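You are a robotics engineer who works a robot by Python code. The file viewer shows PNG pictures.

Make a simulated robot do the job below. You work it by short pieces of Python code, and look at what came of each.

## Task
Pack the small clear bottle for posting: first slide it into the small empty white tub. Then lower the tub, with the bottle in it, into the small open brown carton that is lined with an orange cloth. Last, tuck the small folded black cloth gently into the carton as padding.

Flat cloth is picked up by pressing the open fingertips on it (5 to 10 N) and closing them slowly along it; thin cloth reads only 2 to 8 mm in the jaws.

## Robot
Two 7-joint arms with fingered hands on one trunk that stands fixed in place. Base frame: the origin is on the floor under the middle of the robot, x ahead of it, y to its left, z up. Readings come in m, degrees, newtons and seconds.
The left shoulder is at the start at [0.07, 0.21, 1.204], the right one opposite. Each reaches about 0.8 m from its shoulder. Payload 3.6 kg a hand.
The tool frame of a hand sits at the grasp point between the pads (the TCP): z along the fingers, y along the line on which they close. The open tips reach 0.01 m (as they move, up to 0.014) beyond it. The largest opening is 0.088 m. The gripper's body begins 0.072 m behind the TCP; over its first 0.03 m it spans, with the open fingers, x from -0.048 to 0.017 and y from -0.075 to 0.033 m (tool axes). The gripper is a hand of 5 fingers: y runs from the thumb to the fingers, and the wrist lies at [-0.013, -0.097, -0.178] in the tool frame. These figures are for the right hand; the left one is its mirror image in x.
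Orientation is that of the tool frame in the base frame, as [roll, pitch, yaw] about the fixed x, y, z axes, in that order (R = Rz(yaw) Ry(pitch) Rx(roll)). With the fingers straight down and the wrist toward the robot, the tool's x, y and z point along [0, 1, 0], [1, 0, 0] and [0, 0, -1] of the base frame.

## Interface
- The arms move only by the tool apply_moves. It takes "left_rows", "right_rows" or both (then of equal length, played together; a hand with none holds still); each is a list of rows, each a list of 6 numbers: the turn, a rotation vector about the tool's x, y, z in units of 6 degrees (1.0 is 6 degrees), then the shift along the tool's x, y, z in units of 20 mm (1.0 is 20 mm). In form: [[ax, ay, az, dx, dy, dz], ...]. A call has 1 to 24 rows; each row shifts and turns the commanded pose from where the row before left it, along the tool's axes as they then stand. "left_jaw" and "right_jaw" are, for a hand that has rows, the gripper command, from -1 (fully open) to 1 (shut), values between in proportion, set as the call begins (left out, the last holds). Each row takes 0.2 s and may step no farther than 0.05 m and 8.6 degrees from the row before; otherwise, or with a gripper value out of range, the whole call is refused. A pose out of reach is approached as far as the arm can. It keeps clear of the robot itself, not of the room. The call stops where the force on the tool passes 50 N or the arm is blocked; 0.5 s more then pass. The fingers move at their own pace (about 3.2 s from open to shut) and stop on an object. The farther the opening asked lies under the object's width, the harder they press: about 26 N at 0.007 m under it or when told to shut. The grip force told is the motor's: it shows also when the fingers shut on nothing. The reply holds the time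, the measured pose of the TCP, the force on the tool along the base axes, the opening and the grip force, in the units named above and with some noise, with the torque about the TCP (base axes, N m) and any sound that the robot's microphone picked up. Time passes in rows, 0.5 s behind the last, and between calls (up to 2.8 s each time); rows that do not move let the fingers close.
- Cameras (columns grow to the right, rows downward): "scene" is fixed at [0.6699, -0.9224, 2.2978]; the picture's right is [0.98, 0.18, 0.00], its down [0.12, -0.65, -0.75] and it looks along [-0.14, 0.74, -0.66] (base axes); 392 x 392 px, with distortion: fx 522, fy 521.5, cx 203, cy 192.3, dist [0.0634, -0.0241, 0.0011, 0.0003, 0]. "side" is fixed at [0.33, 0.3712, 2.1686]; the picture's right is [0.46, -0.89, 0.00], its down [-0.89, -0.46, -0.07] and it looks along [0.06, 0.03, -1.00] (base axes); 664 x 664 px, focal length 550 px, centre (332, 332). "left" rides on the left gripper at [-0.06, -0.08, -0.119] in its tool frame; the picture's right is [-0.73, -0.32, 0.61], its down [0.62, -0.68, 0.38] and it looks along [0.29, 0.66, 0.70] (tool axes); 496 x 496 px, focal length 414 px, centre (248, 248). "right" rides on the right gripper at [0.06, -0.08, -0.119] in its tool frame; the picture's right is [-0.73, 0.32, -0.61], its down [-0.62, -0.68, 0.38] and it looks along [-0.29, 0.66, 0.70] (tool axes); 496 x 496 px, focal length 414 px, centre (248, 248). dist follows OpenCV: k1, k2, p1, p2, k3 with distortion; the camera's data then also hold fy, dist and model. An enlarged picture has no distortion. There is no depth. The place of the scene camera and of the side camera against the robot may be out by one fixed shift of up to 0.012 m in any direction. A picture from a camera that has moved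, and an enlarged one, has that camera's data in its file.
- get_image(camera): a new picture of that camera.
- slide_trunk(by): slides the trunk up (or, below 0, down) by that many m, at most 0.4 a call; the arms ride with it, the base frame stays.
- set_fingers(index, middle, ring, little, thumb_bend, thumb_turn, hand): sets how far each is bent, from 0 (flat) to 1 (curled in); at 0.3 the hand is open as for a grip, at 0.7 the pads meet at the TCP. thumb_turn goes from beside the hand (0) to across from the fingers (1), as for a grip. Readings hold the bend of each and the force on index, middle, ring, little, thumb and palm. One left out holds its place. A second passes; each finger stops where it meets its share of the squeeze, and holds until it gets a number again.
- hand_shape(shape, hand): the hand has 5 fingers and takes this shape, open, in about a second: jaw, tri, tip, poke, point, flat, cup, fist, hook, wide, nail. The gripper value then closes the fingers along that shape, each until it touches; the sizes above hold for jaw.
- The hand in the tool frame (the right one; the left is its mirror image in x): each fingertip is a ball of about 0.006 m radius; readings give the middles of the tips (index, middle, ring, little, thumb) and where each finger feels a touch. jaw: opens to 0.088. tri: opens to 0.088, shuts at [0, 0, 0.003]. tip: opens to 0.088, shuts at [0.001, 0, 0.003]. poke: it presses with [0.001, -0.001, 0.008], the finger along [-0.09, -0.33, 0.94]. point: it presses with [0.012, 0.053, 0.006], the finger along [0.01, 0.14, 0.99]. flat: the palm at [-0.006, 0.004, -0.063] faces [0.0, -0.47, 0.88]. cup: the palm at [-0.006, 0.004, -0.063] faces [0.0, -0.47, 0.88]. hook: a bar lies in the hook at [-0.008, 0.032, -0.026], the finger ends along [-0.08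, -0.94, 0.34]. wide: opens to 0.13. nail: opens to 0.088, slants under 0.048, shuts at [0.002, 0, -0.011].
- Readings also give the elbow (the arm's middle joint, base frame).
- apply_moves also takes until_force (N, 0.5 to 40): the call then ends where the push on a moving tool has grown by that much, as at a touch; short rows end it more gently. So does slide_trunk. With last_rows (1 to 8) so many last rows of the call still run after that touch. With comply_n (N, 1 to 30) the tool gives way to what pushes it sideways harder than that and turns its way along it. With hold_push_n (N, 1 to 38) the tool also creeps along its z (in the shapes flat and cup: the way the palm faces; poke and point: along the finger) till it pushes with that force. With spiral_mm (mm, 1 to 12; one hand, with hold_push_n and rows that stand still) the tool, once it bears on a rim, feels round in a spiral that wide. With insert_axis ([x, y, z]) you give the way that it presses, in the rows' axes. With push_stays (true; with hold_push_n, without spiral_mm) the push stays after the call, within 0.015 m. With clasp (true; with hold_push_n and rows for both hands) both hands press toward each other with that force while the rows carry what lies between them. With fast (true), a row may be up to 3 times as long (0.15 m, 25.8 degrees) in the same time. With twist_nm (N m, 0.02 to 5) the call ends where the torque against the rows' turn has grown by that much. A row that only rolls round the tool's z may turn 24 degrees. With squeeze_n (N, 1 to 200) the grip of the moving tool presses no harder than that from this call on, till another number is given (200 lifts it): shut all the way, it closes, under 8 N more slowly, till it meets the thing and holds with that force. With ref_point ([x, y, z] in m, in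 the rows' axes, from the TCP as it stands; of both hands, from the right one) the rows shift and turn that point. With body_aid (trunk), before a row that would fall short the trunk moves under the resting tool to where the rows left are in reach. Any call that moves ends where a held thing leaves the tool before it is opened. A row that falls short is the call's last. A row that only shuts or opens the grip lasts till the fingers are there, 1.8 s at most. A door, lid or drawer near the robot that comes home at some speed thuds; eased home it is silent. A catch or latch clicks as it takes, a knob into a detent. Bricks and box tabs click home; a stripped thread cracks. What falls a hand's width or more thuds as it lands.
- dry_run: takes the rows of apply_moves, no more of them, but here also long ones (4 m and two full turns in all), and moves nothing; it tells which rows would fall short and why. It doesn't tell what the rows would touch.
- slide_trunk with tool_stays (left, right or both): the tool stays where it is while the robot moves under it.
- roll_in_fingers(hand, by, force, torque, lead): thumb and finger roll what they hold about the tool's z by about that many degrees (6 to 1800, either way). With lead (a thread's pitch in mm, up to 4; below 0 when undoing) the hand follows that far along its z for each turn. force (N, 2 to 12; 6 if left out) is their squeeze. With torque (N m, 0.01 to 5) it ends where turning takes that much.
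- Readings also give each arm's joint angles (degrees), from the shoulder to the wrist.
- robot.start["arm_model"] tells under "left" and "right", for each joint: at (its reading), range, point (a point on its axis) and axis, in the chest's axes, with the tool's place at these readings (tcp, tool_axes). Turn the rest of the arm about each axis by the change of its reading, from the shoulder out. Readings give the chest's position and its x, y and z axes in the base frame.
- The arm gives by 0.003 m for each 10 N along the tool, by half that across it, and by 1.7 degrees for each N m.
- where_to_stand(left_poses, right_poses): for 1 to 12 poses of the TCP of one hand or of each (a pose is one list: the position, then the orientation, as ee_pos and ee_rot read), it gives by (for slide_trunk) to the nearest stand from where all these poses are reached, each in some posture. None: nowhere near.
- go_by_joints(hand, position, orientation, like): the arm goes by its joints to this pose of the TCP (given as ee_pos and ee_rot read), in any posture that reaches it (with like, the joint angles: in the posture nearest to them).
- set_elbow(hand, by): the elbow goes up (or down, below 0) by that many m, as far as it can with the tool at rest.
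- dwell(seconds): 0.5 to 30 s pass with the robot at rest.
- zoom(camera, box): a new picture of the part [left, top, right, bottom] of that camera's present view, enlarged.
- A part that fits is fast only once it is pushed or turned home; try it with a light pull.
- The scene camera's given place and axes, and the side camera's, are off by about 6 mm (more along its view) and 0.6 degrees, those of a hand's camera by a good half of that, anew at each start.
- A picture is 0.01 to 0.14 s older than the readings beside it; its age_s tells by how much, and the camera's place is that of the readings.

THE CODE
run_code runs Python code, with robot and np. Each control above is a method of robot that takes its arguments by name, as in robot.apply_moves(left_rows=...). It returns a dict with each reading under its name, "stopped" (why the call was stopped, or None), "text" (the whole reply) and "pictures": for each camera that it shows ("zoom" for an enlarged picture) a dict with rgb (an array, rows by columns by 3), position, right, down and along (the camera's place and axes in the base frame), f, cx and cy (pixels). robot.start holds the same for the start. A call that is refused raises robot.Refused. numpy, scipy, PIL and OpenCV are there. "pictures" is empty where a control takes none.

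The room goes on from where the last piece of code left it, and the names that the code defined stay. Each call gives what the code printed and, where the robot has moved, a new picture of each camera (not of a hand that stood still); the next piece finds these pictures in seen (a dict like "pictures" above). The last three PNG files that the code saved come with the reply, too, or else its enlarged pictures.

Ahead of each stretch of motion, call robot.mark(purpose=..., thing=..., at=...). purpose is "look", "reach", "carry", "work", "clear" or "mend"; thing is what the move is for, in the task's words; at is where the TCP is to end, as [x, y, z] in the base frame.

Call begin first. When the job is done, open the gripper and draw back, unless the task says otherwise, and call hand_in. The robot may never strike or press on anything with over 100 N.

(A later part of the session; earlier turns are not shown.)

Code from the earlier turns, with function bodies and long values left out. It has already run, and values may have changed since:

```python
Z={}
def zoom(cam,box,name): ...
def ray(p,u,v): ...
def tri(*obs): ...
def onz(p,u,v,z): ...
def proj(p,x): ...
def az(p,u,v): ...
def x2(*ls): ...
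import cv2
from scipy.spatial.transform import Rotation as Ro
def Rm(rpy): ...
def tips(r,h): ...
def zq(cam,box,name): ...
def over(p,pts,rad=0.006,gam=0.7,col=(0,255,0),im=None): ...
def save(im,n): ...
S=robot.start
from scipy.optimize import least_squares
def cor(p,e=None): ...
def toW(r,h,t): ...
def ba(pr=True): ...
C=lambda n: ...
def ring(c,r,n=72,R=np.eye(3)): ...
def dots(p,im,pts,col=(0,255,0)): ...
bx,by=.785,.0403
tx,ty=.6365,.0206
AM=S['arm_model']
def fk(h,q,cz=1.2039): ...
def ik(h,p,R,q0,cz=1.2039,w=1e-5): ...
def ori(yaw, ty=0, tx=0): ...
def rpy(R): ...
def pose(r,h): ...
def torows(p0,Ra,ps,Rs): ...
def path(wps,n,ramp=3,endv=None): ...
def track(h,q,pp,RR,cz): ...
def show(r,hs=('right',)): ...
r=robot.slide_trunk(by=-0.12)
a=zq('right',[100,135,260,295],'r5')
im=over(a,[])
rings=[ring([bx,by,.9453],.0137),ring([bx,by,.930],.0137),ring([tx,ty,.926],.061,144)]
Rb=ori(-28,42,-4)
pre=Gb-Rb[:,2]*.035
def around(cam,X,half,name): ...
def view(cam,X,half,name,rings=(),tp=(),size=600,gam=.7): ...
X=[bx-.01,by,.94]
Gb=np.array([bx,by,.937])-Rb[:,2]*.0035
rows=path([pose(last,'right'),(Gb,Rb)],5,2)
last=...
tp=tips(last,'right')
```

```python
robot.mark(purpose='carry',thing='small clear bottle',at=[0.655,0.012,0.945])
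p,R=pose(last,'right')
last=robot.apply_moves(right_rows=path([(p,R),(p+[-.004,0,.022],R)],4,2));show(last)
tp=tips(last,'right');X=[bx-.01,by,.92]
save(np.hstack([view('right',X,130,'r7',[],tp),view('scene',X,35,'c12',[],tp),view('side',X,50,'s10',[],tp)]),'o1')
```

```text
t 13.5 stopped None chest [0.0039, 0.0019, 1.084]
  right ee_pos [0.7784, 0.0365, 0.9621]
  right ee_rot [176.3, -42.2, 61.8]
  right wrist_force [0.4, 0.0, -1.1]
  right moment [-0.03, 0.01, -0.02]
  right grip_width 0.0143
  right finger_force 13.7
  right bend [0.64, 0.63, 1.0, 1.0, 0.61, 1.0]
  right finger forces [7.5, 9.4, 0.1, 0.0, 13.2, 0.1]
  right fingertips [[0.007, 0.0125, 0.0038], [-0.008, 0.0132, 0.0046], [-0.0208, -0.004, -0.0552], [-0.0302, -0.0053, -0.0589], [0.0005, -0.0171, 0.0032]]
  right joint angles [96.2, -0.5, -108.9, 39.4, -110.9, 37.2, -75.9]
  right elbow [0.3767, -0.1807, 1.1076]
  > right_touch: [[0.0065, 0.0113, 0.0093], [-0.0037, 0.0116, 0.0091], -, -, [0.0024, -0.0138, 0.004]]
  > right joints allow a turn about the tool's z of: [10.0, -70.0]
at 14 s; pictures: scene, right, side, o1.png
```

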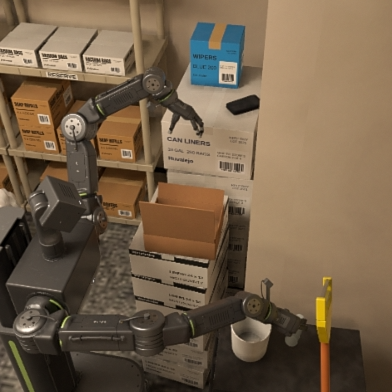

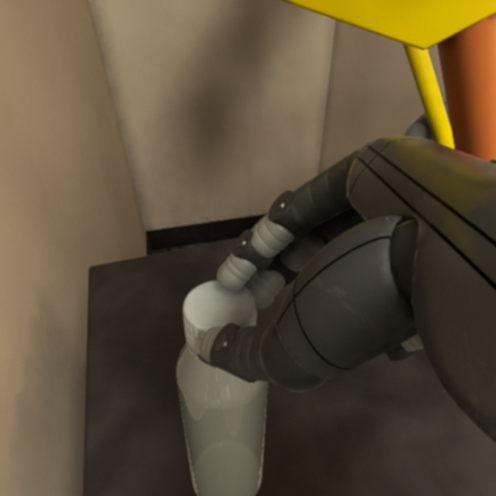

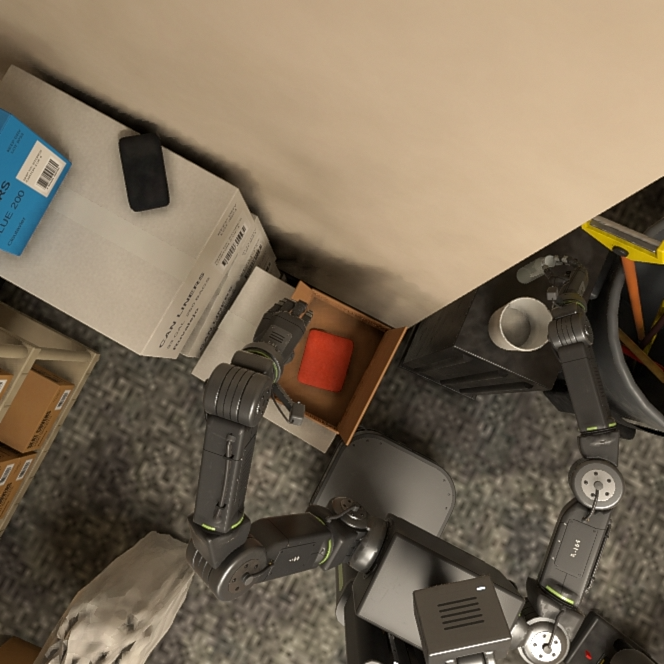

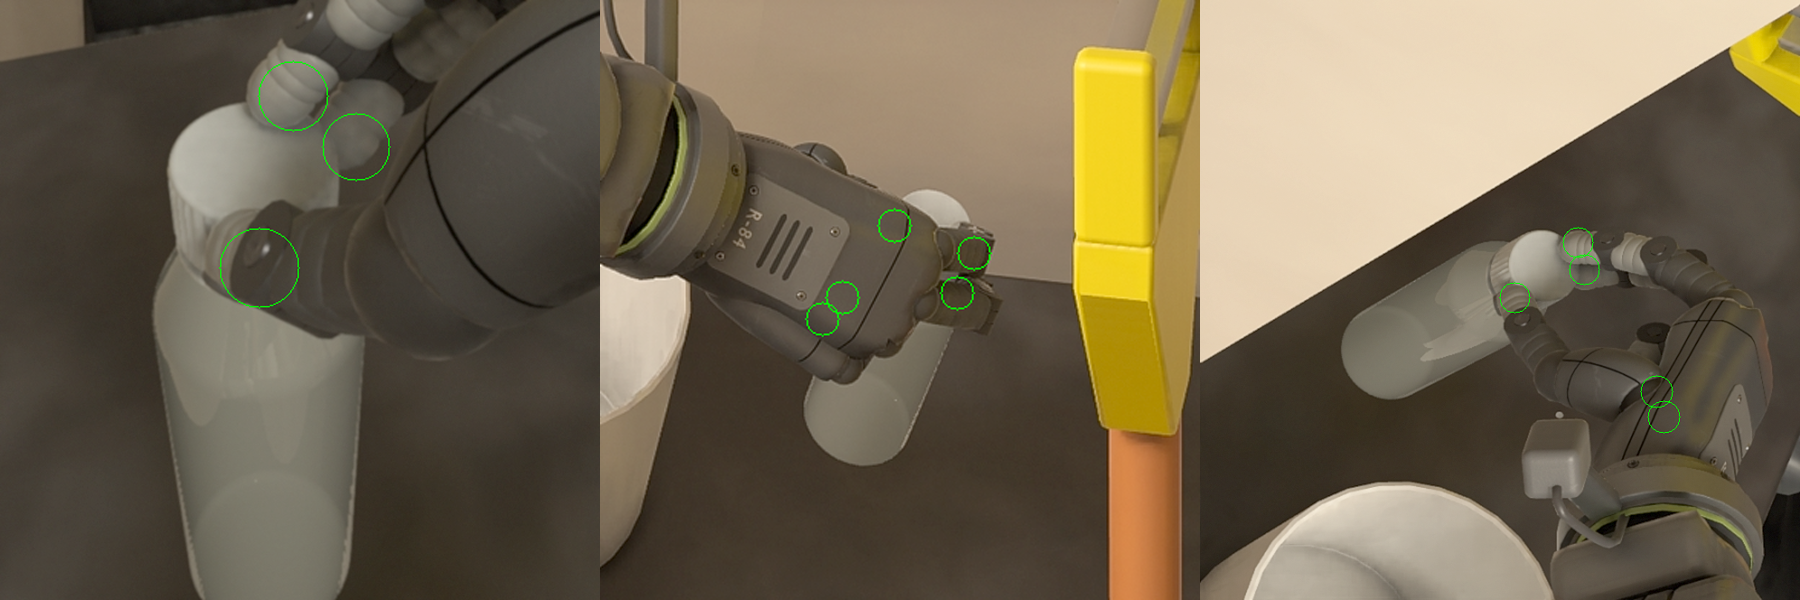

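```python
def ob(n,u,v,size=600):
    k=Z[n]['rgb'].shape[0]/size;return (C(n),u*k,v*k)
b,e1=tri(ob('c12',256,416),ob('s10',187,352),ob('r7',272,545));c,e2=tri(ob('s10',345,265),ob('r7',252,163),ob('c12',327,223))
ax=(c-b)/np.linalg.norm(c-b);print(b,e1,c,e2,ax,np.degrees(np.arccos(ax[2])),np.linalg.norm(c-b))
p,R=pose(last,'right');print('cap in tool',R.T@(c-p),'axis',R.T@ax)
for t in tips(last,'right')[[0,1,4]]:
    d=t-c;h=d@ax;rad=d-h*ax;print(round(h,4),np.linalg.norm(rad).round(4),np.degrees(np.arctan2(rad[1],rad[0])).round())
```

```text
[0.7665 0.0511 0.8342] [0.0016, 0.0021, 0.0036] [0.7772 0.0451 0.9679] [0.001, 0.0008, 0.0015] [ 0.07969516 -0.04468887  0.99581704] 5.242407043129085 0.13426161029869998
cap in tool [ 9.09061146e-03 -5.13751212e-03  8.21738113e-05] axis [ 0.66763333  0.13884357 -0.73142887]
-0.0017 0.0181 -28.0
-0.0122 0.0224 -56.0
-0.0097 0.0115 171.0
at 14 s; pictures: none, as the robot has not moved
```

```python
r0=Z['r7']['rgb'].copy()
last=robot.dwell(seconds=1.0);show(last)
tp=tips(last,'right')
save(np.hstack([view('right',X,130,'r7',[],tp),view('scene',X,35,'c12',[],tp),view('side',X,50,'s10',[],tp)]),'o1')
```

```text
t 14.5 stopped None chest [0.0038, 0.002, 1.084]
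  right ee_pos [0.7784, 0.0365, 0.9623]
  right ee_rot [176.3, -42.2, 61.8]
  right wrist_force [-0.1, -0.5, -1.1]
  right moment [0.04, 0.02, -0.01]
  right grip_width 0.0144
  right finger_force 13.8
  right bend [0.64, 0.63, 1.0, 1.0, 0.61, 1.0]
  right finger forces [7.3, 9.7, 0.0, 0.1, 13.2, 0.0]
  right fingertips [[0.007, 0.0125, 0.0038], [-0.008, 0.0132, 0.0046], [-0.0208, -0.004, -0.0552], [-0.0302, -0.0053, -0.0589], [0.0001, -0.0172, 0.0028]]
  right joint angles [96.2, -0.5, -108.9, 39.4, -110.9, 37.2, -75.9]
  right elbow [0.3767, -0.1807, 1.1076]
  > left_mean force: [0.21, -0.05, 0.05]
  > right_mean force: [0.04, -0.07, -1.11]
  > right_touch: [[0.0056, 0.0122, 0.0088], [-0.0036, 0.0112, 0.0095], -, -, [0.0004, -0.0142, 0.0039]]
at 15 s; pictures: scene, side, o1.png
```

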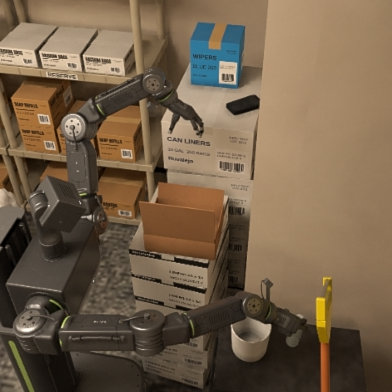

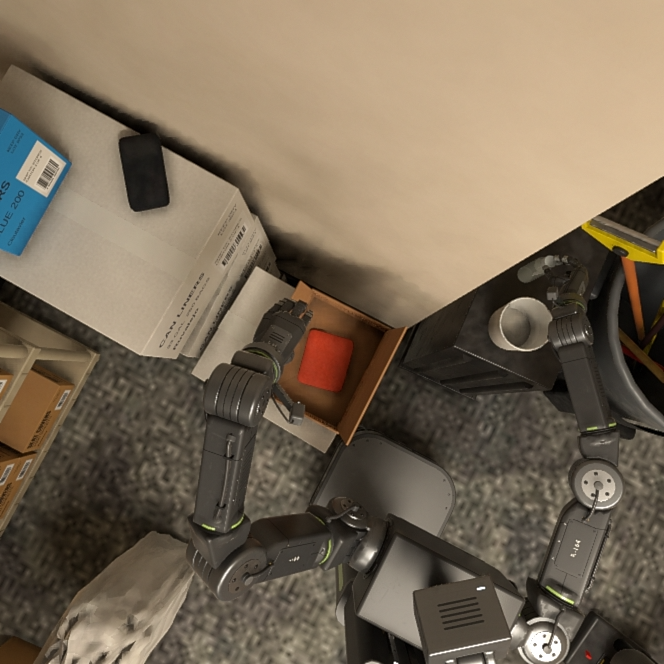

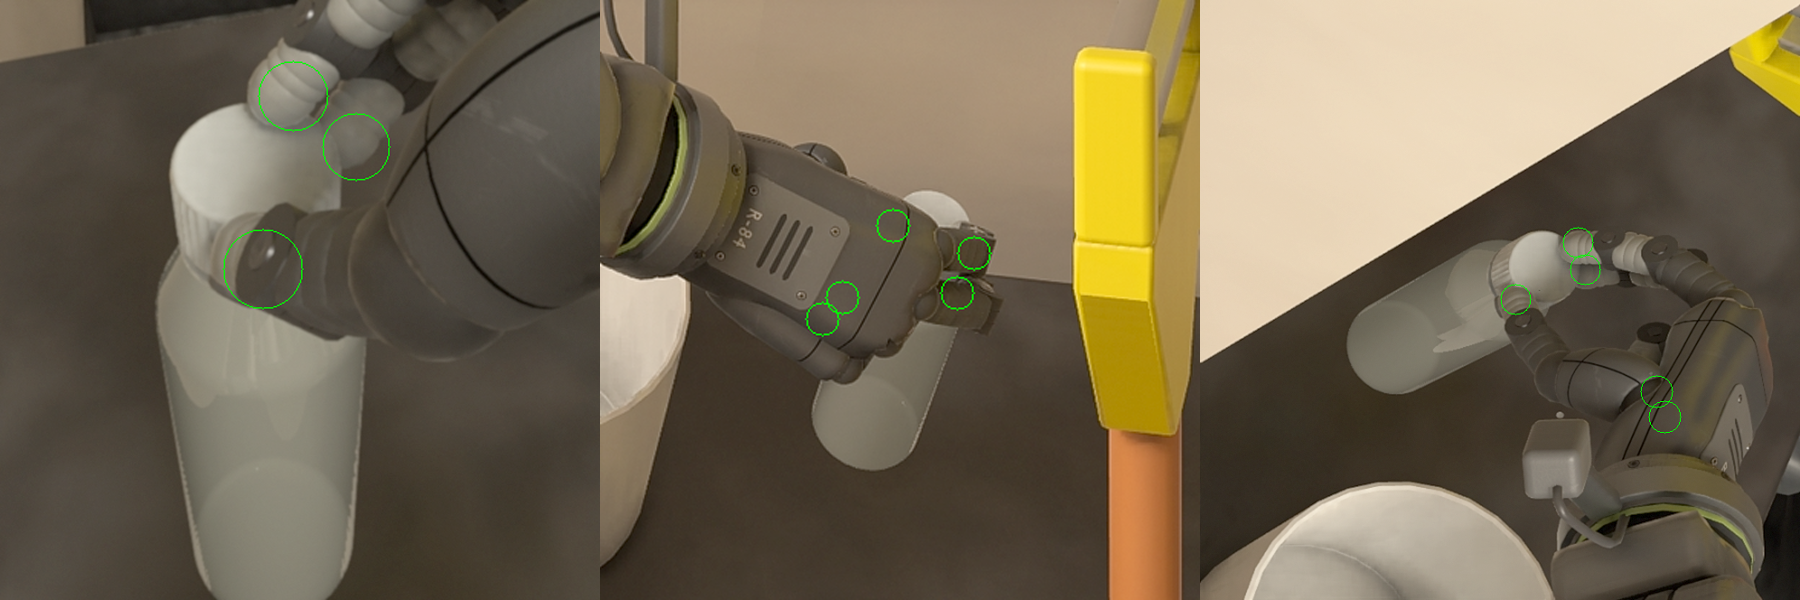

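```python
b,e1=tri(ob('c12',263,421),ob('s10',192,346),ob('r7',276,535));c,e2=tri(ob('s10',346,265),ob('r7',255,165),ob('c12',328,223))
ax=(c-b)/np.linalg.norm(c-b);print(b,e1,c,e2,ax)
def upright(ax):
    v=np.cross(ax,[0,0,1]);return Ro.from_rotvec(v/np.linalg.norm(v)*np.arccos(ax[2])).as_matrix()
p,R=pose(last,'right');cT=R.T@(c-p);R2=upright(ax)@R
B=np.array([tx+.011,ty+.001]);T=np.r_[B,.9453+.004]-R2@cT;print(T)
rows=path([(p,R),(np.array([.755,.033,1.02]),R2),(np.array([.742,.03,1.074]),R2),(np.array([.70,.025,1.084]),R2),(T+[.004,0,.128],R2),(T+[0,0,.085],R2),(T+[0,0,.05],R2)],24,3);print(path.mx)
print(robot.dry_run(right_rows=rows)['text'][:100])
robot.mark(purpose='carry',thing='small clear bottle',at=[float(v) for v in T])
last=robot.apply_moves(right_rows=rows);show(last)
tp=tips(last,'right');X=np.r_[B,.93]
rings=[ring(np.r_[B,.9993],.0137),ring(np.r_[B,.864],.019),ring([tx,ty,.926],.061,144)]
save(np.hstack([view('right',X,150,'r7',rings,tp),view('scene',X,40,'c12',rings,tp),view('side',X,55,'s10',rings,tp)]),'o1')
```

```text
[0.7694 0.05   0.8333] [0.0018, 0.0015, 0.0032] [0.7773 0.0449 0.9679] [0.001, 0.0006, 0.0011] [ 0.05854972 -0.03779792  0.99756867]
[0.64891668 0.01299556 0.94409552]
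(np.float64(0.017), np.float64(0.9))
every row is in reach
right fingertips at the last pose, as now bent (base frame): [[0.662, 0.015, 0
t 16.7 stopped stopped in row 9 (right hand): the held thing left the tool; the commanded pose is now the measured one chest [0.003, 0.0007, 1.0854]
  right ee_pos [0.7453, 0.0341, 1.0591]
  right ee_rot [171.0, -41.9, 65.4]
  right wrist_force [-0.4, 0.0, 1.1]
  right moment [0.04, -0.01, -0.01]
  right grip_width 0.0
  right finger_force 2.6
  right bend [0.7, 0.7, 0.95, 0.96, 0.7, 1.0]
  right finger forces [0.0, 0.0, 0.0, 0.1, 0.1, 0.0]
  right fingertips [[0.0072, 0.0052, 0.0042], [-0.0093, 0.0053, 0.0028], [-0.021, -0.0058, -0.0457], [-0.0307, -0.0073, -0.0515], [0.0007, -0.0081, 0.0034]]
  right joint angles [108.6, 6.8, -108.4, 57.5, -113.9, 46.2, -68.4]
  right elbow [0.3669, -0.2207, 1.1746]
  > right joints allow a turn about the tool's z of: [30.0, -90.0]
  > stopped in row 9 (right hand): the held thing left the tool; the commanded pose is now the measured one
at 17 s; pictures: scene, right, side, o1.png
```

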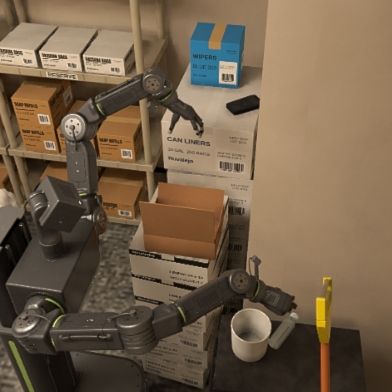

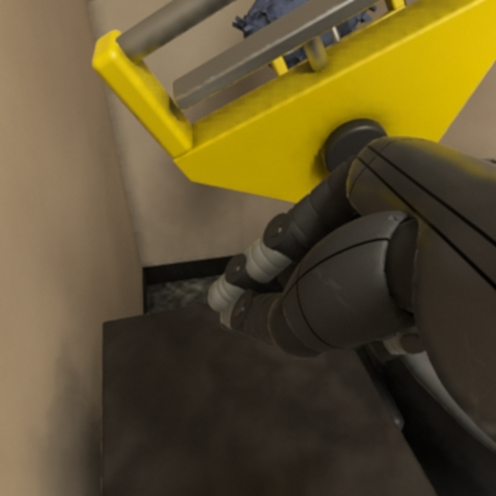

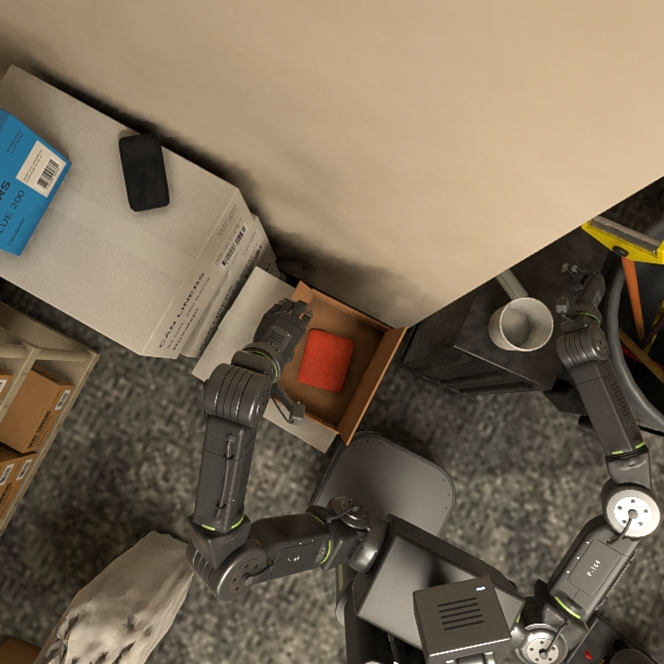

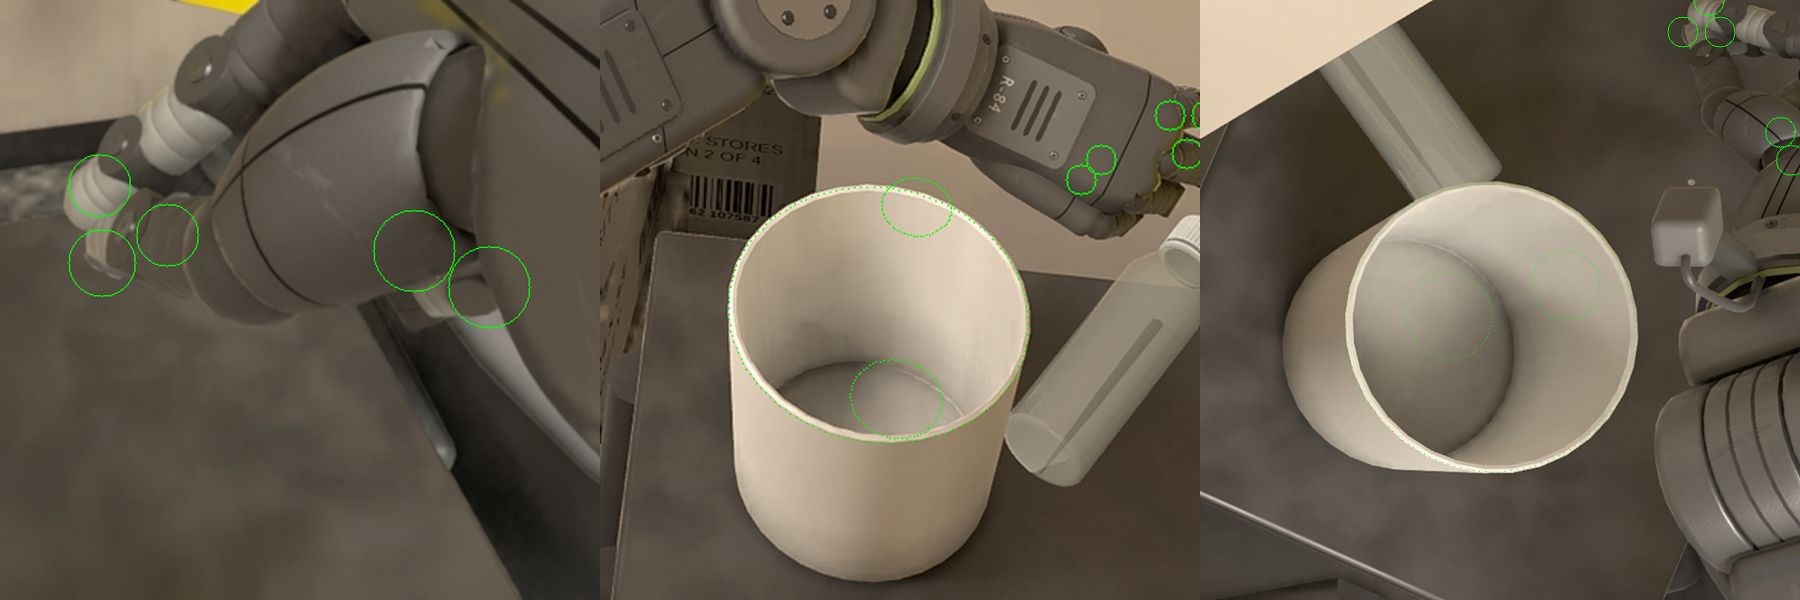

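```python
last=robot.dwell(seconds=0.5);print(last['text'][-300:])
a=zq('scene',[245,292,315,362],'c13');b=zq('side',[465,245,565,345],'s11')
save(np.hstack([cv2.resize(over(a,[]),(784,784),interpolation=cv2.INTER_CUBIC),cv2.resize(over(b,[]),(784,784))]),'o1')
```

```text
1], [-0.0001, -0.0038, 0.002]]
right_joint angles: [108.6, 6.8, -108.4, 57.5, -113.9, 46.2, -68.4]
right_elbow: [0.3669, -0.2207, 1.1746]
trunk travel left (down, up): [-0.62, 0.32]
chest position: [0.0032, 0.0007, 1.0854]
chest axes: [[1.0, 0.0, -0.0023], [0.0, 1.0, -0.0013], [0.0023, 0.0013, 1.0]]
at 18 s; pictures: scene, side, o1.png
```

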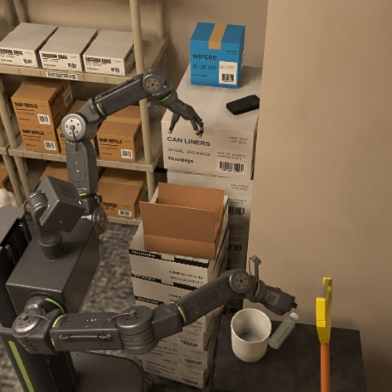

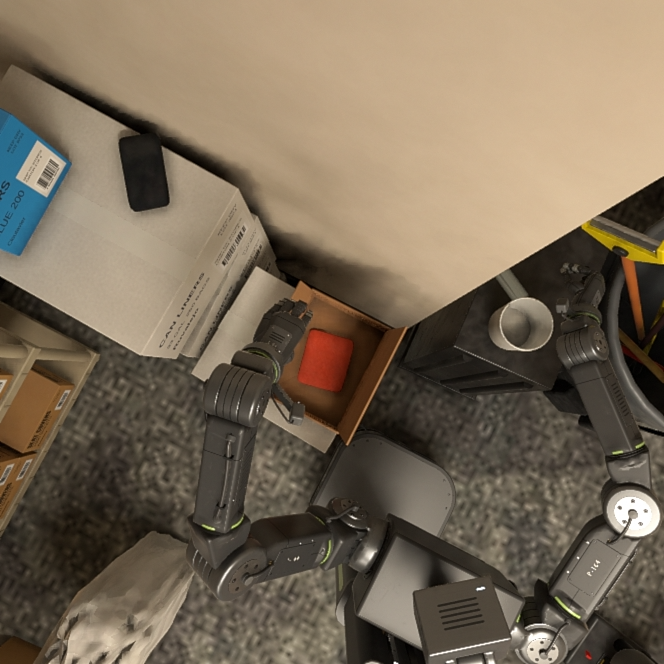

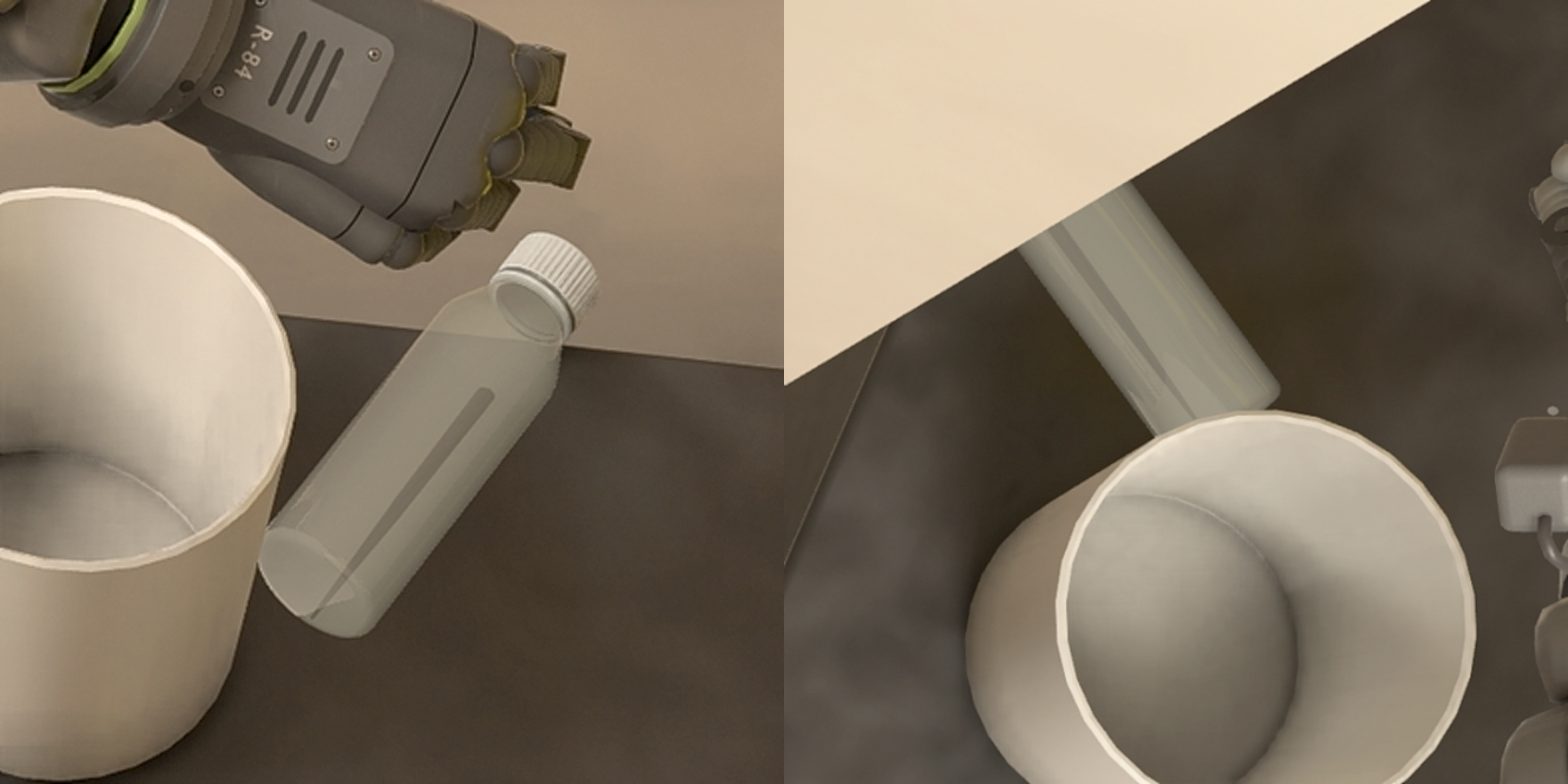

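```python
zc=.81+.019
b=onz(*ob('c13',314,580,784),zc);c=onz(*ob('c13',560,270,784),zc);print(b,c,np.linalg.norm(c-b),np.degrees(np.arctan2(*(c-b)[[1,0]])))
print([onz(*ob('s11',u-784,v,784),zc) for u,v in((1019,246),(1156,434),(1128,182),(1280,388))])
print('edge',onz(*ob('c13',283,315,784),.81),onz(*ob('c13',783,368,784),.81))
```

```text
[0.7107 0.0314 0.829 ] [0.7739 0.149  0.829 ] 0.1335065541462291 61.74575053832008
[array([0.7311, 0.1141, 0.829 ]), array([0.6969, 0.0492, 0.829 ]), array([0.7654, 0.0923, 0.829 ]), array([0.7281, 0.0206, 0.829 ])]
edge [0.6947 0.132  0.81  ] [0.8422 0.1398 0.81  ]
at 18 s; pictures: none, as the robot has not moved
```

```python
rn=robot.get_image(camera='right')['pictures']['right'];rn['cam']='right';Z['rn']=rn
print('far corner',x2(az(C('rn'),143,268),az(C('rt'),166,118)),onz(C('rn'),145,284,0),onz(C('rt'),166,118,.1))
print('corner 3 views',x2(az(C('s11'),645*664/784,0),az(C('c4'),82,150),az(C('rt'),0,255)),x2(az(C('s11'),0,385*664/784),az(C('c10'),(835-627)/1.6,60/1.6)))
def onx(n,u,v,r,h,x):
    o,d=ray(C(n),u,v);p,R=pose(r,h);o=R.T@(o-p);d=R.T@d;return (o+d*(x-o[0])/d[0]).round(3)
print('left index',[onx('c8',u-392,v,S,'left',x) for u,v,x in((608,180,-.012),(628,245,-.013),(647,272,-.012))])
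print('left middle',[onx('c8',u-392,v,S,'left',x) for u,v,x in((632,157,.008),(668,217,.008),(672,265,.006))])
print('left thumb',[onx('c8',u-392,v,S,'left',x) for u,v,x in((512,150,-.003),(490,212,-.002),(474,245,-.006))])
print('left barrel',onx('c6',118,109,S,'left',-.022),'ring',onx('c6',184,165,S,'left',.013))
k=392/664;S1={'right_ee_pos':[0.3442, 0.0515, 1.2504],'right_ee_rot':[-179.9, 0.1, 90.0]}
print('curled',[onx('c11',u*k,v*k,S1,'right',x) for u,v,x in((350,440,-.04),(343,517,-.045),(295,490,-.04),(388,508,-.028),(390,410,-.026))])
print('barrel width',[onz(C('sd'),u,v,1.61) for u,v in((180,393),(252,412),(222,362))], 'forearm',[onz(C('sd'),u,v,1.585) for u,v in((177,470),(236,478))],'ring',[onz(C('s5'),u,v,1.495) for u,v in((256,460),(512,510))])
save(over(rn,[],gam=.6),'o1');zq('side',[165,335,285,455],'s12');zq('scene',[50,55,210,215],'c14')
save(np.hstack([over(Z['s12'],[]),cv2.resize(over(Z['c14'],[]),(664,664))]),'o2')
```

```text
far corner [1.73383367 0.18096379] [1.9058 0.2065 0.    ] [1.8733 0.1879 0.1   ]
corner 3 views [0.59906379 0.20084548] [0.59741976 0.20000444]
left index [array([-0.012,  0.027, -0.068]), array([-0.013,  0.037, -0.032]), array([-0.012,  0.047, -0.016])]
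left middle [array([ 0.008,  0.036, -0.07 ]), array([ 0.008,  0.054, -0.038]), array([ 0.006,  0.056, -0.01 ])]
left thumb [array([-0.003, -0.024, -0.075]), array([-0.002, -0.038, -0.037]), array([-0.006, -0.046, -0.019])]
left barrel [-0.022 -0.089 -0.183] ring [ 0.013 -0.051 -0.123]
curled [array([-0.04 ,  0.017, -0.072]), array([-0.045,  0.014, -0.044]), array([-0.04 , -0.002, -0.048]), array([-0.028,  0.023, -0.032]), array([-0.026,  0.026, -0.073])]
barrel width [array([0.2435, 0.5   , 1.61  ]), array([0.2602, 0.4246, 1.61  ]), array([0.2916, 0.4764, 1.61  ])] forearm [array([0.1659, 0.4696, 1.585 ]), array([0.1871, 0.4095, 1.585 ])] ring [array([0.2843, 0.0738, 1.495 ]), array([0.3044, 0.0047, 1.495 ])]
at 18 s; pictures: o1.png, o2.png
```

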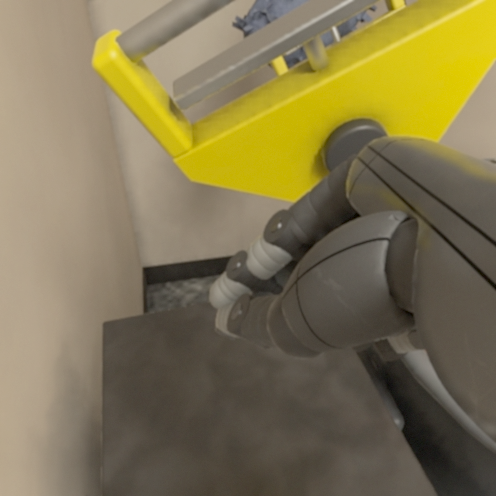

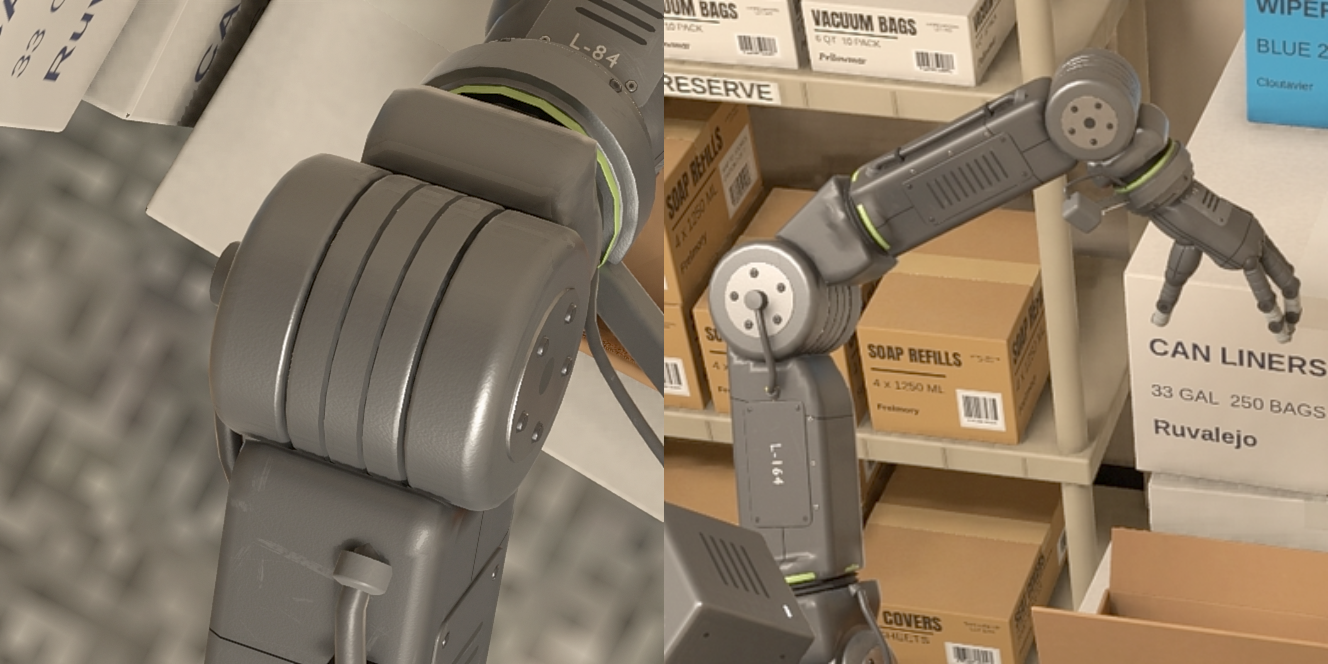

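```python
def hand_sph(h,w,shape='tri'):
    y=w/2+.006;k=(.088-w)/.088
    ch=[[(.007,y,.004,.006),(.008,y-.002+.016*k,-.015+.007*k,.007),(.009,.037-.012*k,-.03,.008),(.008,.027,-.068,.012)],
        [(-.007,y,.004,.006),(-.009,y+.006+.012*k,-.01+.009*k,.007),(-.011,.054-.014*k,-.036+.004*k,.008),(-.011,.033,-.07,.012)],
        [(0,-y,.003,.006),(0,-y+.004-.014*k,-.018,.008),(0,-.038+.016*k,-.037,.01),(0,-.024,-.07,.017)],
        [(.062,-.087,-.131,.019),(.03,-.075,-.135,.012)]]
    if shape=='tri': ch+=[[(-.021,-.006,-.046,.006),(-.023,0,-.033,.007),(-.026,.023,-.032,.008),(-.026,.026,-.073,.011)],[(-.03,-.007,-.052,.006),(-.04,.014,-.042,.008),(-.038,.017,-.072,.011)]]
    else: ch+=[[(-.023,y,0,.006),(-.025,y+.012*k,-.014+.007*k,.007),(-.026,.045-.012*k,-.035,.008),(-.026,.026,-.073,.011)],[(-.036,y,-.016+.006*k,.006),(-.04,.035-.012*k,-.044,.008),(-.038,.017,-.072,.011)]]
    for x in(.002,-.014,-.03): ch.append([(x,.015,-.078,.018),(x,-.03,-.1,.018)])
    o=[np.linspace(c[i],c[i+1],4) for c in ch for i in range(len(c)-1)]
    a=np.array([0,.603,.798]);e1=np.array([1,0,0]);e2=np.cross(a,e1)
    for t in(.04,.055,.072):
        for th in np.linspace(0,2*np.pi,14,endpoint=False): o.append([np.r_[np.array([-.013,-.097,-.178])+a*t+.028*(np.cos(th)*e1+np.sin(th)*e2),.01]])
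    o=np.vstack(o)
    if h=='left':o[:,0]*=-1
    return o
def place(s,p,R): return np.c_[s[:,:3]@R.T+p,s[:,3]]
def axes(h,q):
    m=AM[h];R=np.eye(3);o=[]
    for i in range(7):
        a=np.array(m['axis'][i]);o.append(R@a);R=R@Ro.from_rotvec(a*np.radians(q[i]-m['at'][i])).as_matrix()
    return np.array(o)
def arm_sph(h,q,cz):
    pp=fk(h,q,cz)[2];ax=axes(h,q)
    o=[np.linspace(np.r_[pp[1],.05],np.r_[pp[1]+(pp[2]-pp[1])/np.linalg.norm(pp[2]-pp[1])*.25,.048],8),[np.r_[pp[3],.06]],np.linspace(np.r_[pp[4],.042],np.r_[pp[5],.038],9)]
    e1=np.cross(ax[5],ax[4]);e1/=np.linalg.norm(e1);e2=np.cross(ax[5],e1)
    for s in(-.027,.027):
        for th in np.linspace(0,2*np.pi,12,endpoint=False):o.append([np.r_[pp[5]+s*ax[5]+.027*(np.cos(th)*e1+np.sin(th)*e2),.01]])
    return np.vstack(o)
def dbox(s,lo,hi):
    d=np.maximum(np.array(lo)-s[:,:3],s[:,:3]-np.array(hi));return (np.linalg.norm(np.maximum(d,0),axis=1)+np.minimum(d.max(1),0)-s[:,3]).min()
def dtub(s,c=None):
    c=np.array([tx,ty,.81]) if c is None else c
    rz=np.c_[np.linalg.norm(s[:,:2]-c[:2],axis=1),s[:,2]-c[2]];a=np.array([.0545,0]);b=np.array([.0595,.1145]);t=np.clip((rz-a)@(b-a)/((b-a)@(b-a)),0,1)
    return (np.linalg.norm(rz-a-t[:,None]*(b-a),axis=1)-.0015-s[:,3]).min()
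BOX={'wall':([.598,.2,0],[3,3,3]),'flap':([.225,.277,.97],[.478,.297,1.14]),'flapL':([.225,.49,.97],[.478,.518,1.025]),'cNear':([.219,.295,.885],[.226,.493,.972]),'cFar':([.477,.295,.885],[.484,.493,.972]),'cR':([.22,.293,.885],[.484,.299,.972]),'cL':([.22,.489,.885],[.484,.495,.972]),
'stack':([.15,.28,0],[.5,.65,.887]),'canl':([.2,.675,0],[.57,1.15,1.18]),'stand':([.53,-.14,0],[1.02,.14,.81]),'mop':([.81,-.15,1.02],[.87,.08,1.22]),'mopstick':([.825,-.16,.85],[.87,-.035,1.03])}
def clr(s,tub=None,n=3):
    d={k:dbox(s,*v) for k,v in BOX.items()};d['tub']=dtub(s,tub)
    return [(k,round(float(v),3)) for k,v in sorted(d.items(),key=lambda a:a[1])[:n]]
b0=np.array([.7105,.0312,.829]);azb=62;ab=np.array([np.cos(np.radians(azb)),np.sin(np.radians(azb)),0])
def rz(a):return Ro.from_euler('z',a,degrees=True).as_matrix()
def gap(s,ty_,tx_,al):
    # how far above its rest the bottle must be let go, leaning by al toward +y
    a=np.radians(al);u=np.array([0,np.sin(a),np.cos(a)]);R=ori(0,90-al+ty_,tx_);hs=hand_sph('left',.046)
    for dz in np.arange(0,.08,.001):
        bb=np.array([tx,ty-.050+.019*np.cos(a),.814+.019*np.sin(a)+dz])
        if dtub(place(hs,bb+u*s,R))>.002:
            bs=np.array([np.r_[bb+u*t,.019] for t in np.linspace(.02,.098,9)]+[np.r_[bb+u*.128,.0145]])
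            return round(dz,3),round(float(dtub(bs)),3)
for s_ in(.075,.085):
  for ty_ in(-8,0,8):
    print('s',s_,'ty',ty_,'gap',[(al,gap(s_,ty_,-3,al)) for al in(20,25,30,35)])
    for dl in(0,8,15):
        R=ori(azb-90+dl,ty_,-3);g=b0+ab*s_;wr=g+R@[.013,-.097,-.178]
        print('    skew',dl,wr.round(3),np.linalg.norm(wr[:2]-[.07,.21]).round(3),clr(place(hand_sph('left',.06),g,R)))
```

```text
s 0.075 ty -8 gap [(20, (np.float64(0.033), 0.011)), (25, (np.float64(0.028), 0.012)), (30, (np.float64(0.02), 0.013)), (35, (np.float64(0.011), 0.01))]
    skew 0 [0.669 0.18  0.998] 0.6 [('wall', 0.001), ('stand', 0.008), ('tub', 0.024)]
    skew 8 [0.659 0.168 0.998] 0.59 [('stand', 0.008), ('wall', 0.008), ('tub', 0.019)]
    skew 15 [0.651 0.157 0.998] 0.583 [('stand', 0.008), ('wall', 0.016), ('tub', 0.018)]
s 0.075 ty 0 gap [(20, (np.float64(0.04), 0.012)), (25, (np.float64(0.035), 0.012)), (30, (np.float64(0.029), 0.013)), (35, (np.float64(0.023), 0.013))]
    skew 0 [0.658 0.159 1.002] 0.59 [('stand', 0.008), ('tub', 0.011), ('wall', 0.017)]
    skew 8 [0.65  0.146 1.002] 0.584 [('stand', 0.008), ('tub', 0.012), ('wall', 0.026)]
    skew 15 [0.645 0.134 1.002] 0.58 [('stand', 0.008), ('tub', 0.016), ('wall', 0.035)]
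s 0.075 ty 8 gap [(20, (np.float64(0.046), 0.012)), (25, (np.float64(0.042), 0.013)), (30, (np.float64(0.037), 0.013)), (35, (np.float64(0.033), 0.014))]
    skew 0 [0.647 0.137 1.002] 0.581 [('tub', 0.002), ('stand', 0.008), ('wall', 0.034)]
    skew 8 [0.642 0.123 1.002] 0.579 [('stand', 0.008), ('tub', 0.011), ('wall', 0.044)]
    skew 15 [0.64  0.11  1.002] 0.578 [('tub', 0.008), ('stand', 0.008), ('wall', 0.054)]
s 0.085 ty -8 gap [(20, (np.float64(0.023), 0.011)), (25, (np.float64(0.016), 0.012)), (30, (np.float64(0.008), 0.012)), (35, (np.float64(0.0), 0.005))]
    skew 0 [0.674 0.189 0.998] 0.604 [('wall', -0.008), ('stand', 0.008), ('tub', 0.029)]
    skew 8 [0.663 0.177 0.998] 0.594 [('wall', -0.0), ('stand', 0.008), ('tub', 0.022)]
    skew 15 [0.655 0.166 0.998] 0.587 [('wall', 0.007), ('stand', 0.008), ('tub', 0.018)]
s 0.085 ty 0 gap [(20, (np.float64(0.03), 0.011)), (25, (np.float64(0.024), 0.012)), (30, (np.float64(0.018), 0.013)), (35, (np.float64(0.011), 0.01))]
    skew 0 [0.663 0.168 1.002] 0.594 [('wall', 0.008), ('stand', 0.008), ('tub', 0.014)]
    skew 8 [0.655 0.155 1.002] 0.588 [('stand', 0.008), ('tub', 0.01), ('wall', 0.017)]
    skew 15 [0.65  0.143 1.002] 0.584 [('stand', 0.008), ('tub', 0.013), ('wall', 0.026)]
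s 0.085 ty 8 gap [(20, (np.float64(0.036), 0.012)), (25, (np.float64(0.031), 0.012)), (30, (np.float64(0.027), 0.013)), (35, (np.float64(0.021), 0.013))]
    skew 0 [0.651 0.146 1.002] 0.585 [('tub', 0.0), ('stand', 0.008), ('wall', 0.025)]
    skew 8 [0.647 0.132 1.002] 0.582 [('tub', 0.006), ('stand', 0.008), ('wall', 0.035)]
    skew 15 [0.644 0.119 1.002] 0.582 [('stand', 0.008), ('tub', 0.012), ('wall', 0.045)]
at 18 s; pictures: none, as the robot has not moved
```

```python
Rg=ori(azb-90+10,0,-3);sG=.079;Gg=b0+ab*sG+[0,0,-.0005];print(Gg,Gg+Rg@[.013,-.097,-.178])
def swivel(h,q,cz):
    pp=fk(h,q,cz)[2];u=pp[5]-pp[1];u/=np.linalg.norm(u);e=pp[3]-pp[1];e-=u*(e@u);up=np.array([0,0,1])-u*u[2];up/=np.linalg.norm(up);lf_=np.cross(up,u)
    return np.degrees(np.arctan2(e@lf_,e@up))
def iks(h,p,R,q0,cz,sw):
    rg=np.array(AM[h]['range']);q0=np.clip(q0,rg[:,0]+.5,rg[:,1]-.5)
    def f(q):
        a,b,_=fk(h,q,cz);return np.r_[a-p,.2*Ro.from_matrix(b@R.T).as_rotvec(),1e-4*((swivel(h,q,cz)-sw+180)%360-180)]
    s=least_squares(f,q0,bounds=(rg[:,0],rg[:,1]),max_nfev=50);return s.x,np.linalg.norm(s.fun)
rng=np.random.default_rng(0);rg=np.array(AM['left']['range'])
def sols(p,R,cz,sw,n=8):
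    o=[]
    for i in range(n):
        q,e=iks('left',p,R,rng.uniform(rg[:,0],rg[:,1])*[0,0,1,0,1,.5,1]+[80,10,0,50,0,0,0],cz,sw)
        if e<2.5e-3 and all(np.abs(q-a).max()>5 for a in o):o.append(q)
    return o
for sw in(20,45,70,90,120,150,180):
    for q in sols(Gg,Rg,1.06,sw):print(sw,round(swivel('left',q,1.06)),q.round(),fk('left',q,1.06)[2][3].round(3),clr(arm_sph('left',q,1.06)))
```

```text
[0.74758825 0.10095286 0.8285    ] [0.65061957 0.1461289  1.00117947]
20 33 [  99.    3. -147.   35.  146.  -29.   -2.] [0.377 0.21  1.082] [('wall', -0.002), ('flap', 0.006), ('tub', 0.052)]
45 59 [  93.    9. -122.   36.  -67.   35. -172.] [0.377 0.231 1.063] [('flap', -0.018), ('wall', -0.009), ('cR', 0.05)]
45 45 [  96.    6. -136.   35.  130.  -32.    3.] [0.377 0.22  1.074] [('wall', -0.006), ('flap', -0.006), ('tub', 0.052)]
70 70 [  90.   10. -111.   35.  102.  -39.    9.] [0.377 0.235 1.051] [('flap', -0.023), ('wall', -0.011), ('cR', 0.038)]
70 75 [  89.   10. -105.   35.   96.  -40.    9.] [0.376 0.237 1.046] [('flap', -0.025), ('wall', -0.011), ('cR', 0.033)]
90 90 [ 84.  11. -91.  35.  82. -45.   9.] [0.375 0.239 1.03 ] [('flap', -0.028), ('wall', -0.012), ('cR', 0.019)]
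120 120 [ 76.   9. -60.  35.  57. -53.   5.] [0.371 0.231 0.999] [('flap', -0.018), ('wall', -0.008), ('cR', 0.005)]
150 150 [ 69.   3. -31.  35.  32. -60.  -3.] [0.366 0.208 0.976] [('wall', -0.0), ('flap', 0.008), ('cR', 0.024)]
150 165 [  68.   -1.  -17.   35. -160.   62.  172.] [0.364 0.193 0.97 ] [('wall', 0.005), ('flap', 0.024), ('cR', 0.04)]
180 170 [  67.   -3.  -11.   35. -164.   63.  170.] [0.363 0.188 0.968] [('wall', 0.007), ('flap', 0.029), ('cR', 0.045)]
180 180 [ 67.  -6.  -2.  35.   8. -63. -13.] [0.362 0.177 0.967] [('wall', 0.01), ('flap', 0.037), ('tub', 0.054)]
180 170 [ 67.  -3. -12.  35.  16. -63. -10.] [0.363 0.188 0.968] [('wall', 0.007), ('flap', 0.028), ('cR', 0.045)]
at 18 s; pictures: none, as the robot has not moved
```

```python
from scipy.optimize import minimize
import time
Rg=ori(azb-90+11,0,-3)
qg,e=iks('left',Gg,Rg,np.array([67,-6,-2,35,8,-63,-13.]),1.06,183);print(qg.round(1),e,clr(arm_sph('left',qg,1.06)),clr(place(hand_sph('left',.06),Gg,Rg)))
q0=np.array(last['left_joint angles']);HS=hand_sph('left',.088,'jaw')[::3]
def allsph(q,cz,hs=None):
    p,R,_=fk('left',q,cz);return np.vstack([arm_sph('left',q,cz),place(HS if hs is None else hs,p,R)])
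def jpath(qs,n=6):return np.vstack([np.linspace(qs[i],qs[i+1],n,endpoint=False) for i in range(len(qs)-1)]+[qs[-1]])
def rep(qs,cz,n=6):
    for q in jpath(qs,n):
        p,R,pp=fk('left',q,cz);print(q.round(),p.round(3),'z',R[:,2].round(2),'el',pp[3].round(2),clr(allsph(q,cz),n=2))
cz=1.30
def res(x):
    qs=[q0,x[:7],x[7:],qg];o=[];prev=None
    for i,q in enumerate(jpath(qs,5)):
        p,R,pp=fk('left',q,cz);s=allsph(q,cz)
        o+=[10*max(0,min(.07,.01+.012*(15-i))-dbox(s,*BOX['wall'])),10*max(0,.06-dbox(s,*BOX['flap'])),10*max(0,.08-dbox(s,*BOX['canl'])),10*max(0,.03-dbox(s,*BOX['mop']))]
        if prev is not None:o+=list(p-prev[0])+list(.1*Ro.from_matrix(R@prev[1].T).as_rotvec())+list(.001*(q-prev[2]))
        prev=(p,R,q)
    return np.array(o)
t0=time.time();lo=np.tile(rg[:,0]+6,2);hi=np.tile(rg[:,1]-6,2)
s=least_squares(res,np.array([50,85,-10,110,85,-70,-13,75,15,-30,85,30,-70,-13.]),bounds=(lo,hi),max_nfev=25,x_scale=10);print(time.time()-t0)
qa,qb=s.x[:7],s.x[7:];rep([q0,qa,qb,qg],cz)
```

```text
[ 66.6  -6.8   0.4  35.8   5.2 -63.4 -12.6] 1.1516143681222231e-12 [('wall', 0.012), ('flap', 0.04), ('tub', 0.053)] [('stand', 0.008), ('tub', 0.012), ('wall', 0.026)]
4.339792013168335
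[ 19. 147.  -6.  76. 150. -81. -13.] [0.347 0.446 1.525] z [ 0. -0. -1.] el [0.01 0.38 1.55] [('flap', 0.183), ('wall', 0.188)]
[ 28. 133.  -8.  86. 142. -78. -11.] [0.345 0.462 1.458] z [ 0.   -0.09 -1.  ] el [-0.    0.44  1.5 ] [('flap', 0.183), ('wall', 0.189)]
[ 37. 119. -10.  97. 133. -76.  -9.] [0.36  0.44  1.401] z [ 0.03 -0.13 -0.99] el [0.   0.48 1.43] [('wall', 0.175), ('flap', 0.183)]
[ 46. 106. -12. 107. 125. -74.  -7.] [0.382 0.388 1.367] z [ 0.1  -0.15 -0.98] el [0.03 0.51 1.37] [('wall', 0.155), ('flap', 0.183)]
[ 54.  92. -14. 117. 116. -71.  -5.] [0.398 0.314 1.357] z [ 0.23 -0.16 -0.96] el [0.08 0.52 1.33] [('wall', 0.143), ('flap', 0.176)]
[ 63.  78. -16. 128. 108. -69.  -3.] [0.395 0.227 1.369] z [ 0.4  -0.2  -0.89] el [0.14 0.51 1.29] [('canl', 0.15), ('flap', 0.154)]
[ 72.  65. -18. 138.  99. -67.  -1.] [0.363 0.138 1.392] z [ 0.58 -0.29 -0.76] el [0.21 0.48 1.28] [('flap', 0.128), ('canl', 0.158)]
[ 74.  57. -27. 130.  81. -68.   5.] [0.443 0.136 1.393] z [ 0.6  -0.24 -0.76] el [0.25 0.46 1.28] [('flap', 0.11), ('wall', 0.141)]
[ 76.  49. -36. 122.  63. -69.  12.] [0.518 0.127 1.38 ] z [ 0.63 -0.15 -0.76] el [0.28 0.43 1.27] [('wall', 0.081), ('flap', 0.096)]
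[ 77.  40. -45. 114.  45. -71.  18.] [0.583 0.112 1.358] z [ 0.65 -0.02 -0.76] el [0.32 0.39 1.27] [('wall', 0.064), ('flap', 0.087)]
[ 79.  32. -55. 106.  27. -72.  24.] [0.633 0.09  1.338] z [ 0.69  0.13 -0.71] el [0.34 0.35 1.27] [('flap', 0.078), ('wall', 0.078)]
[ 81.  24. -64.  99.   9. -73.  31.] [0.667 0.063 1.327] z [ 0.75  0.29 -0.59] el [0.36 0.31 1.27] [('flap', 0.069), ('wall', 0.107)]
[ 83.  16. -73.  91.  -9. -75.  37.] [0.684 0.026 1.331] z [ 0.82  0.42 -0.39] el [0.37 0.27 1.27] [('flap', 0.072), ('wall', 0.127)]
[ 80.  12. -61.  82.  -6. -73.  29.] [0.715 0.055 1.345] z [ 0.74  0.45 -0.49] el [0.37 0.25 1.26] [('flap', 0.065), ('wall', 0.111)]
[ 77.   8. -49.  72.  -4. -71.  20.] [0.742 0.088 1.333] z [ 0.65  0.43 -0.63] el [0.37 0.23 1.25] [('flap', 0.061), ('wall', 0.089)]
[ 75.   5. -36.  63.  -2. -69.  12.] [0.763 0.117 1.295] z [ 0.53  0.38 -0.76] el [0.37 0.22 1.24] [('flap', 0.058), ('wall', 0.061)]
[ 72.   1. -24.  54.   1. -67.   4.] [0.774 0.133 1.233] z [ 0.38  0.28 -0.88] el [0.37 0.2  1.23] [('wall', 0.033), ('mop', 0.038)]
[ 69.  -3. -12.  45.   3. -65.  -4.] [0.77  0.129 1.154] z [ 0.22  0.14 -0.96] el [0.37 0.19 1.22] [('wall', 0.015), ('mop', 0.021)]
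[ 67.  -7.   0.  36.   5. -63. -13.] [0.748 0.101 1.068] z [ 0.05 -0.02 -1.  ] el [0.36 0.17 1.21] [('mop', 0.008), ('wall', 0.012)]
at 18 s; pictures: none, as the robot has not moved
```

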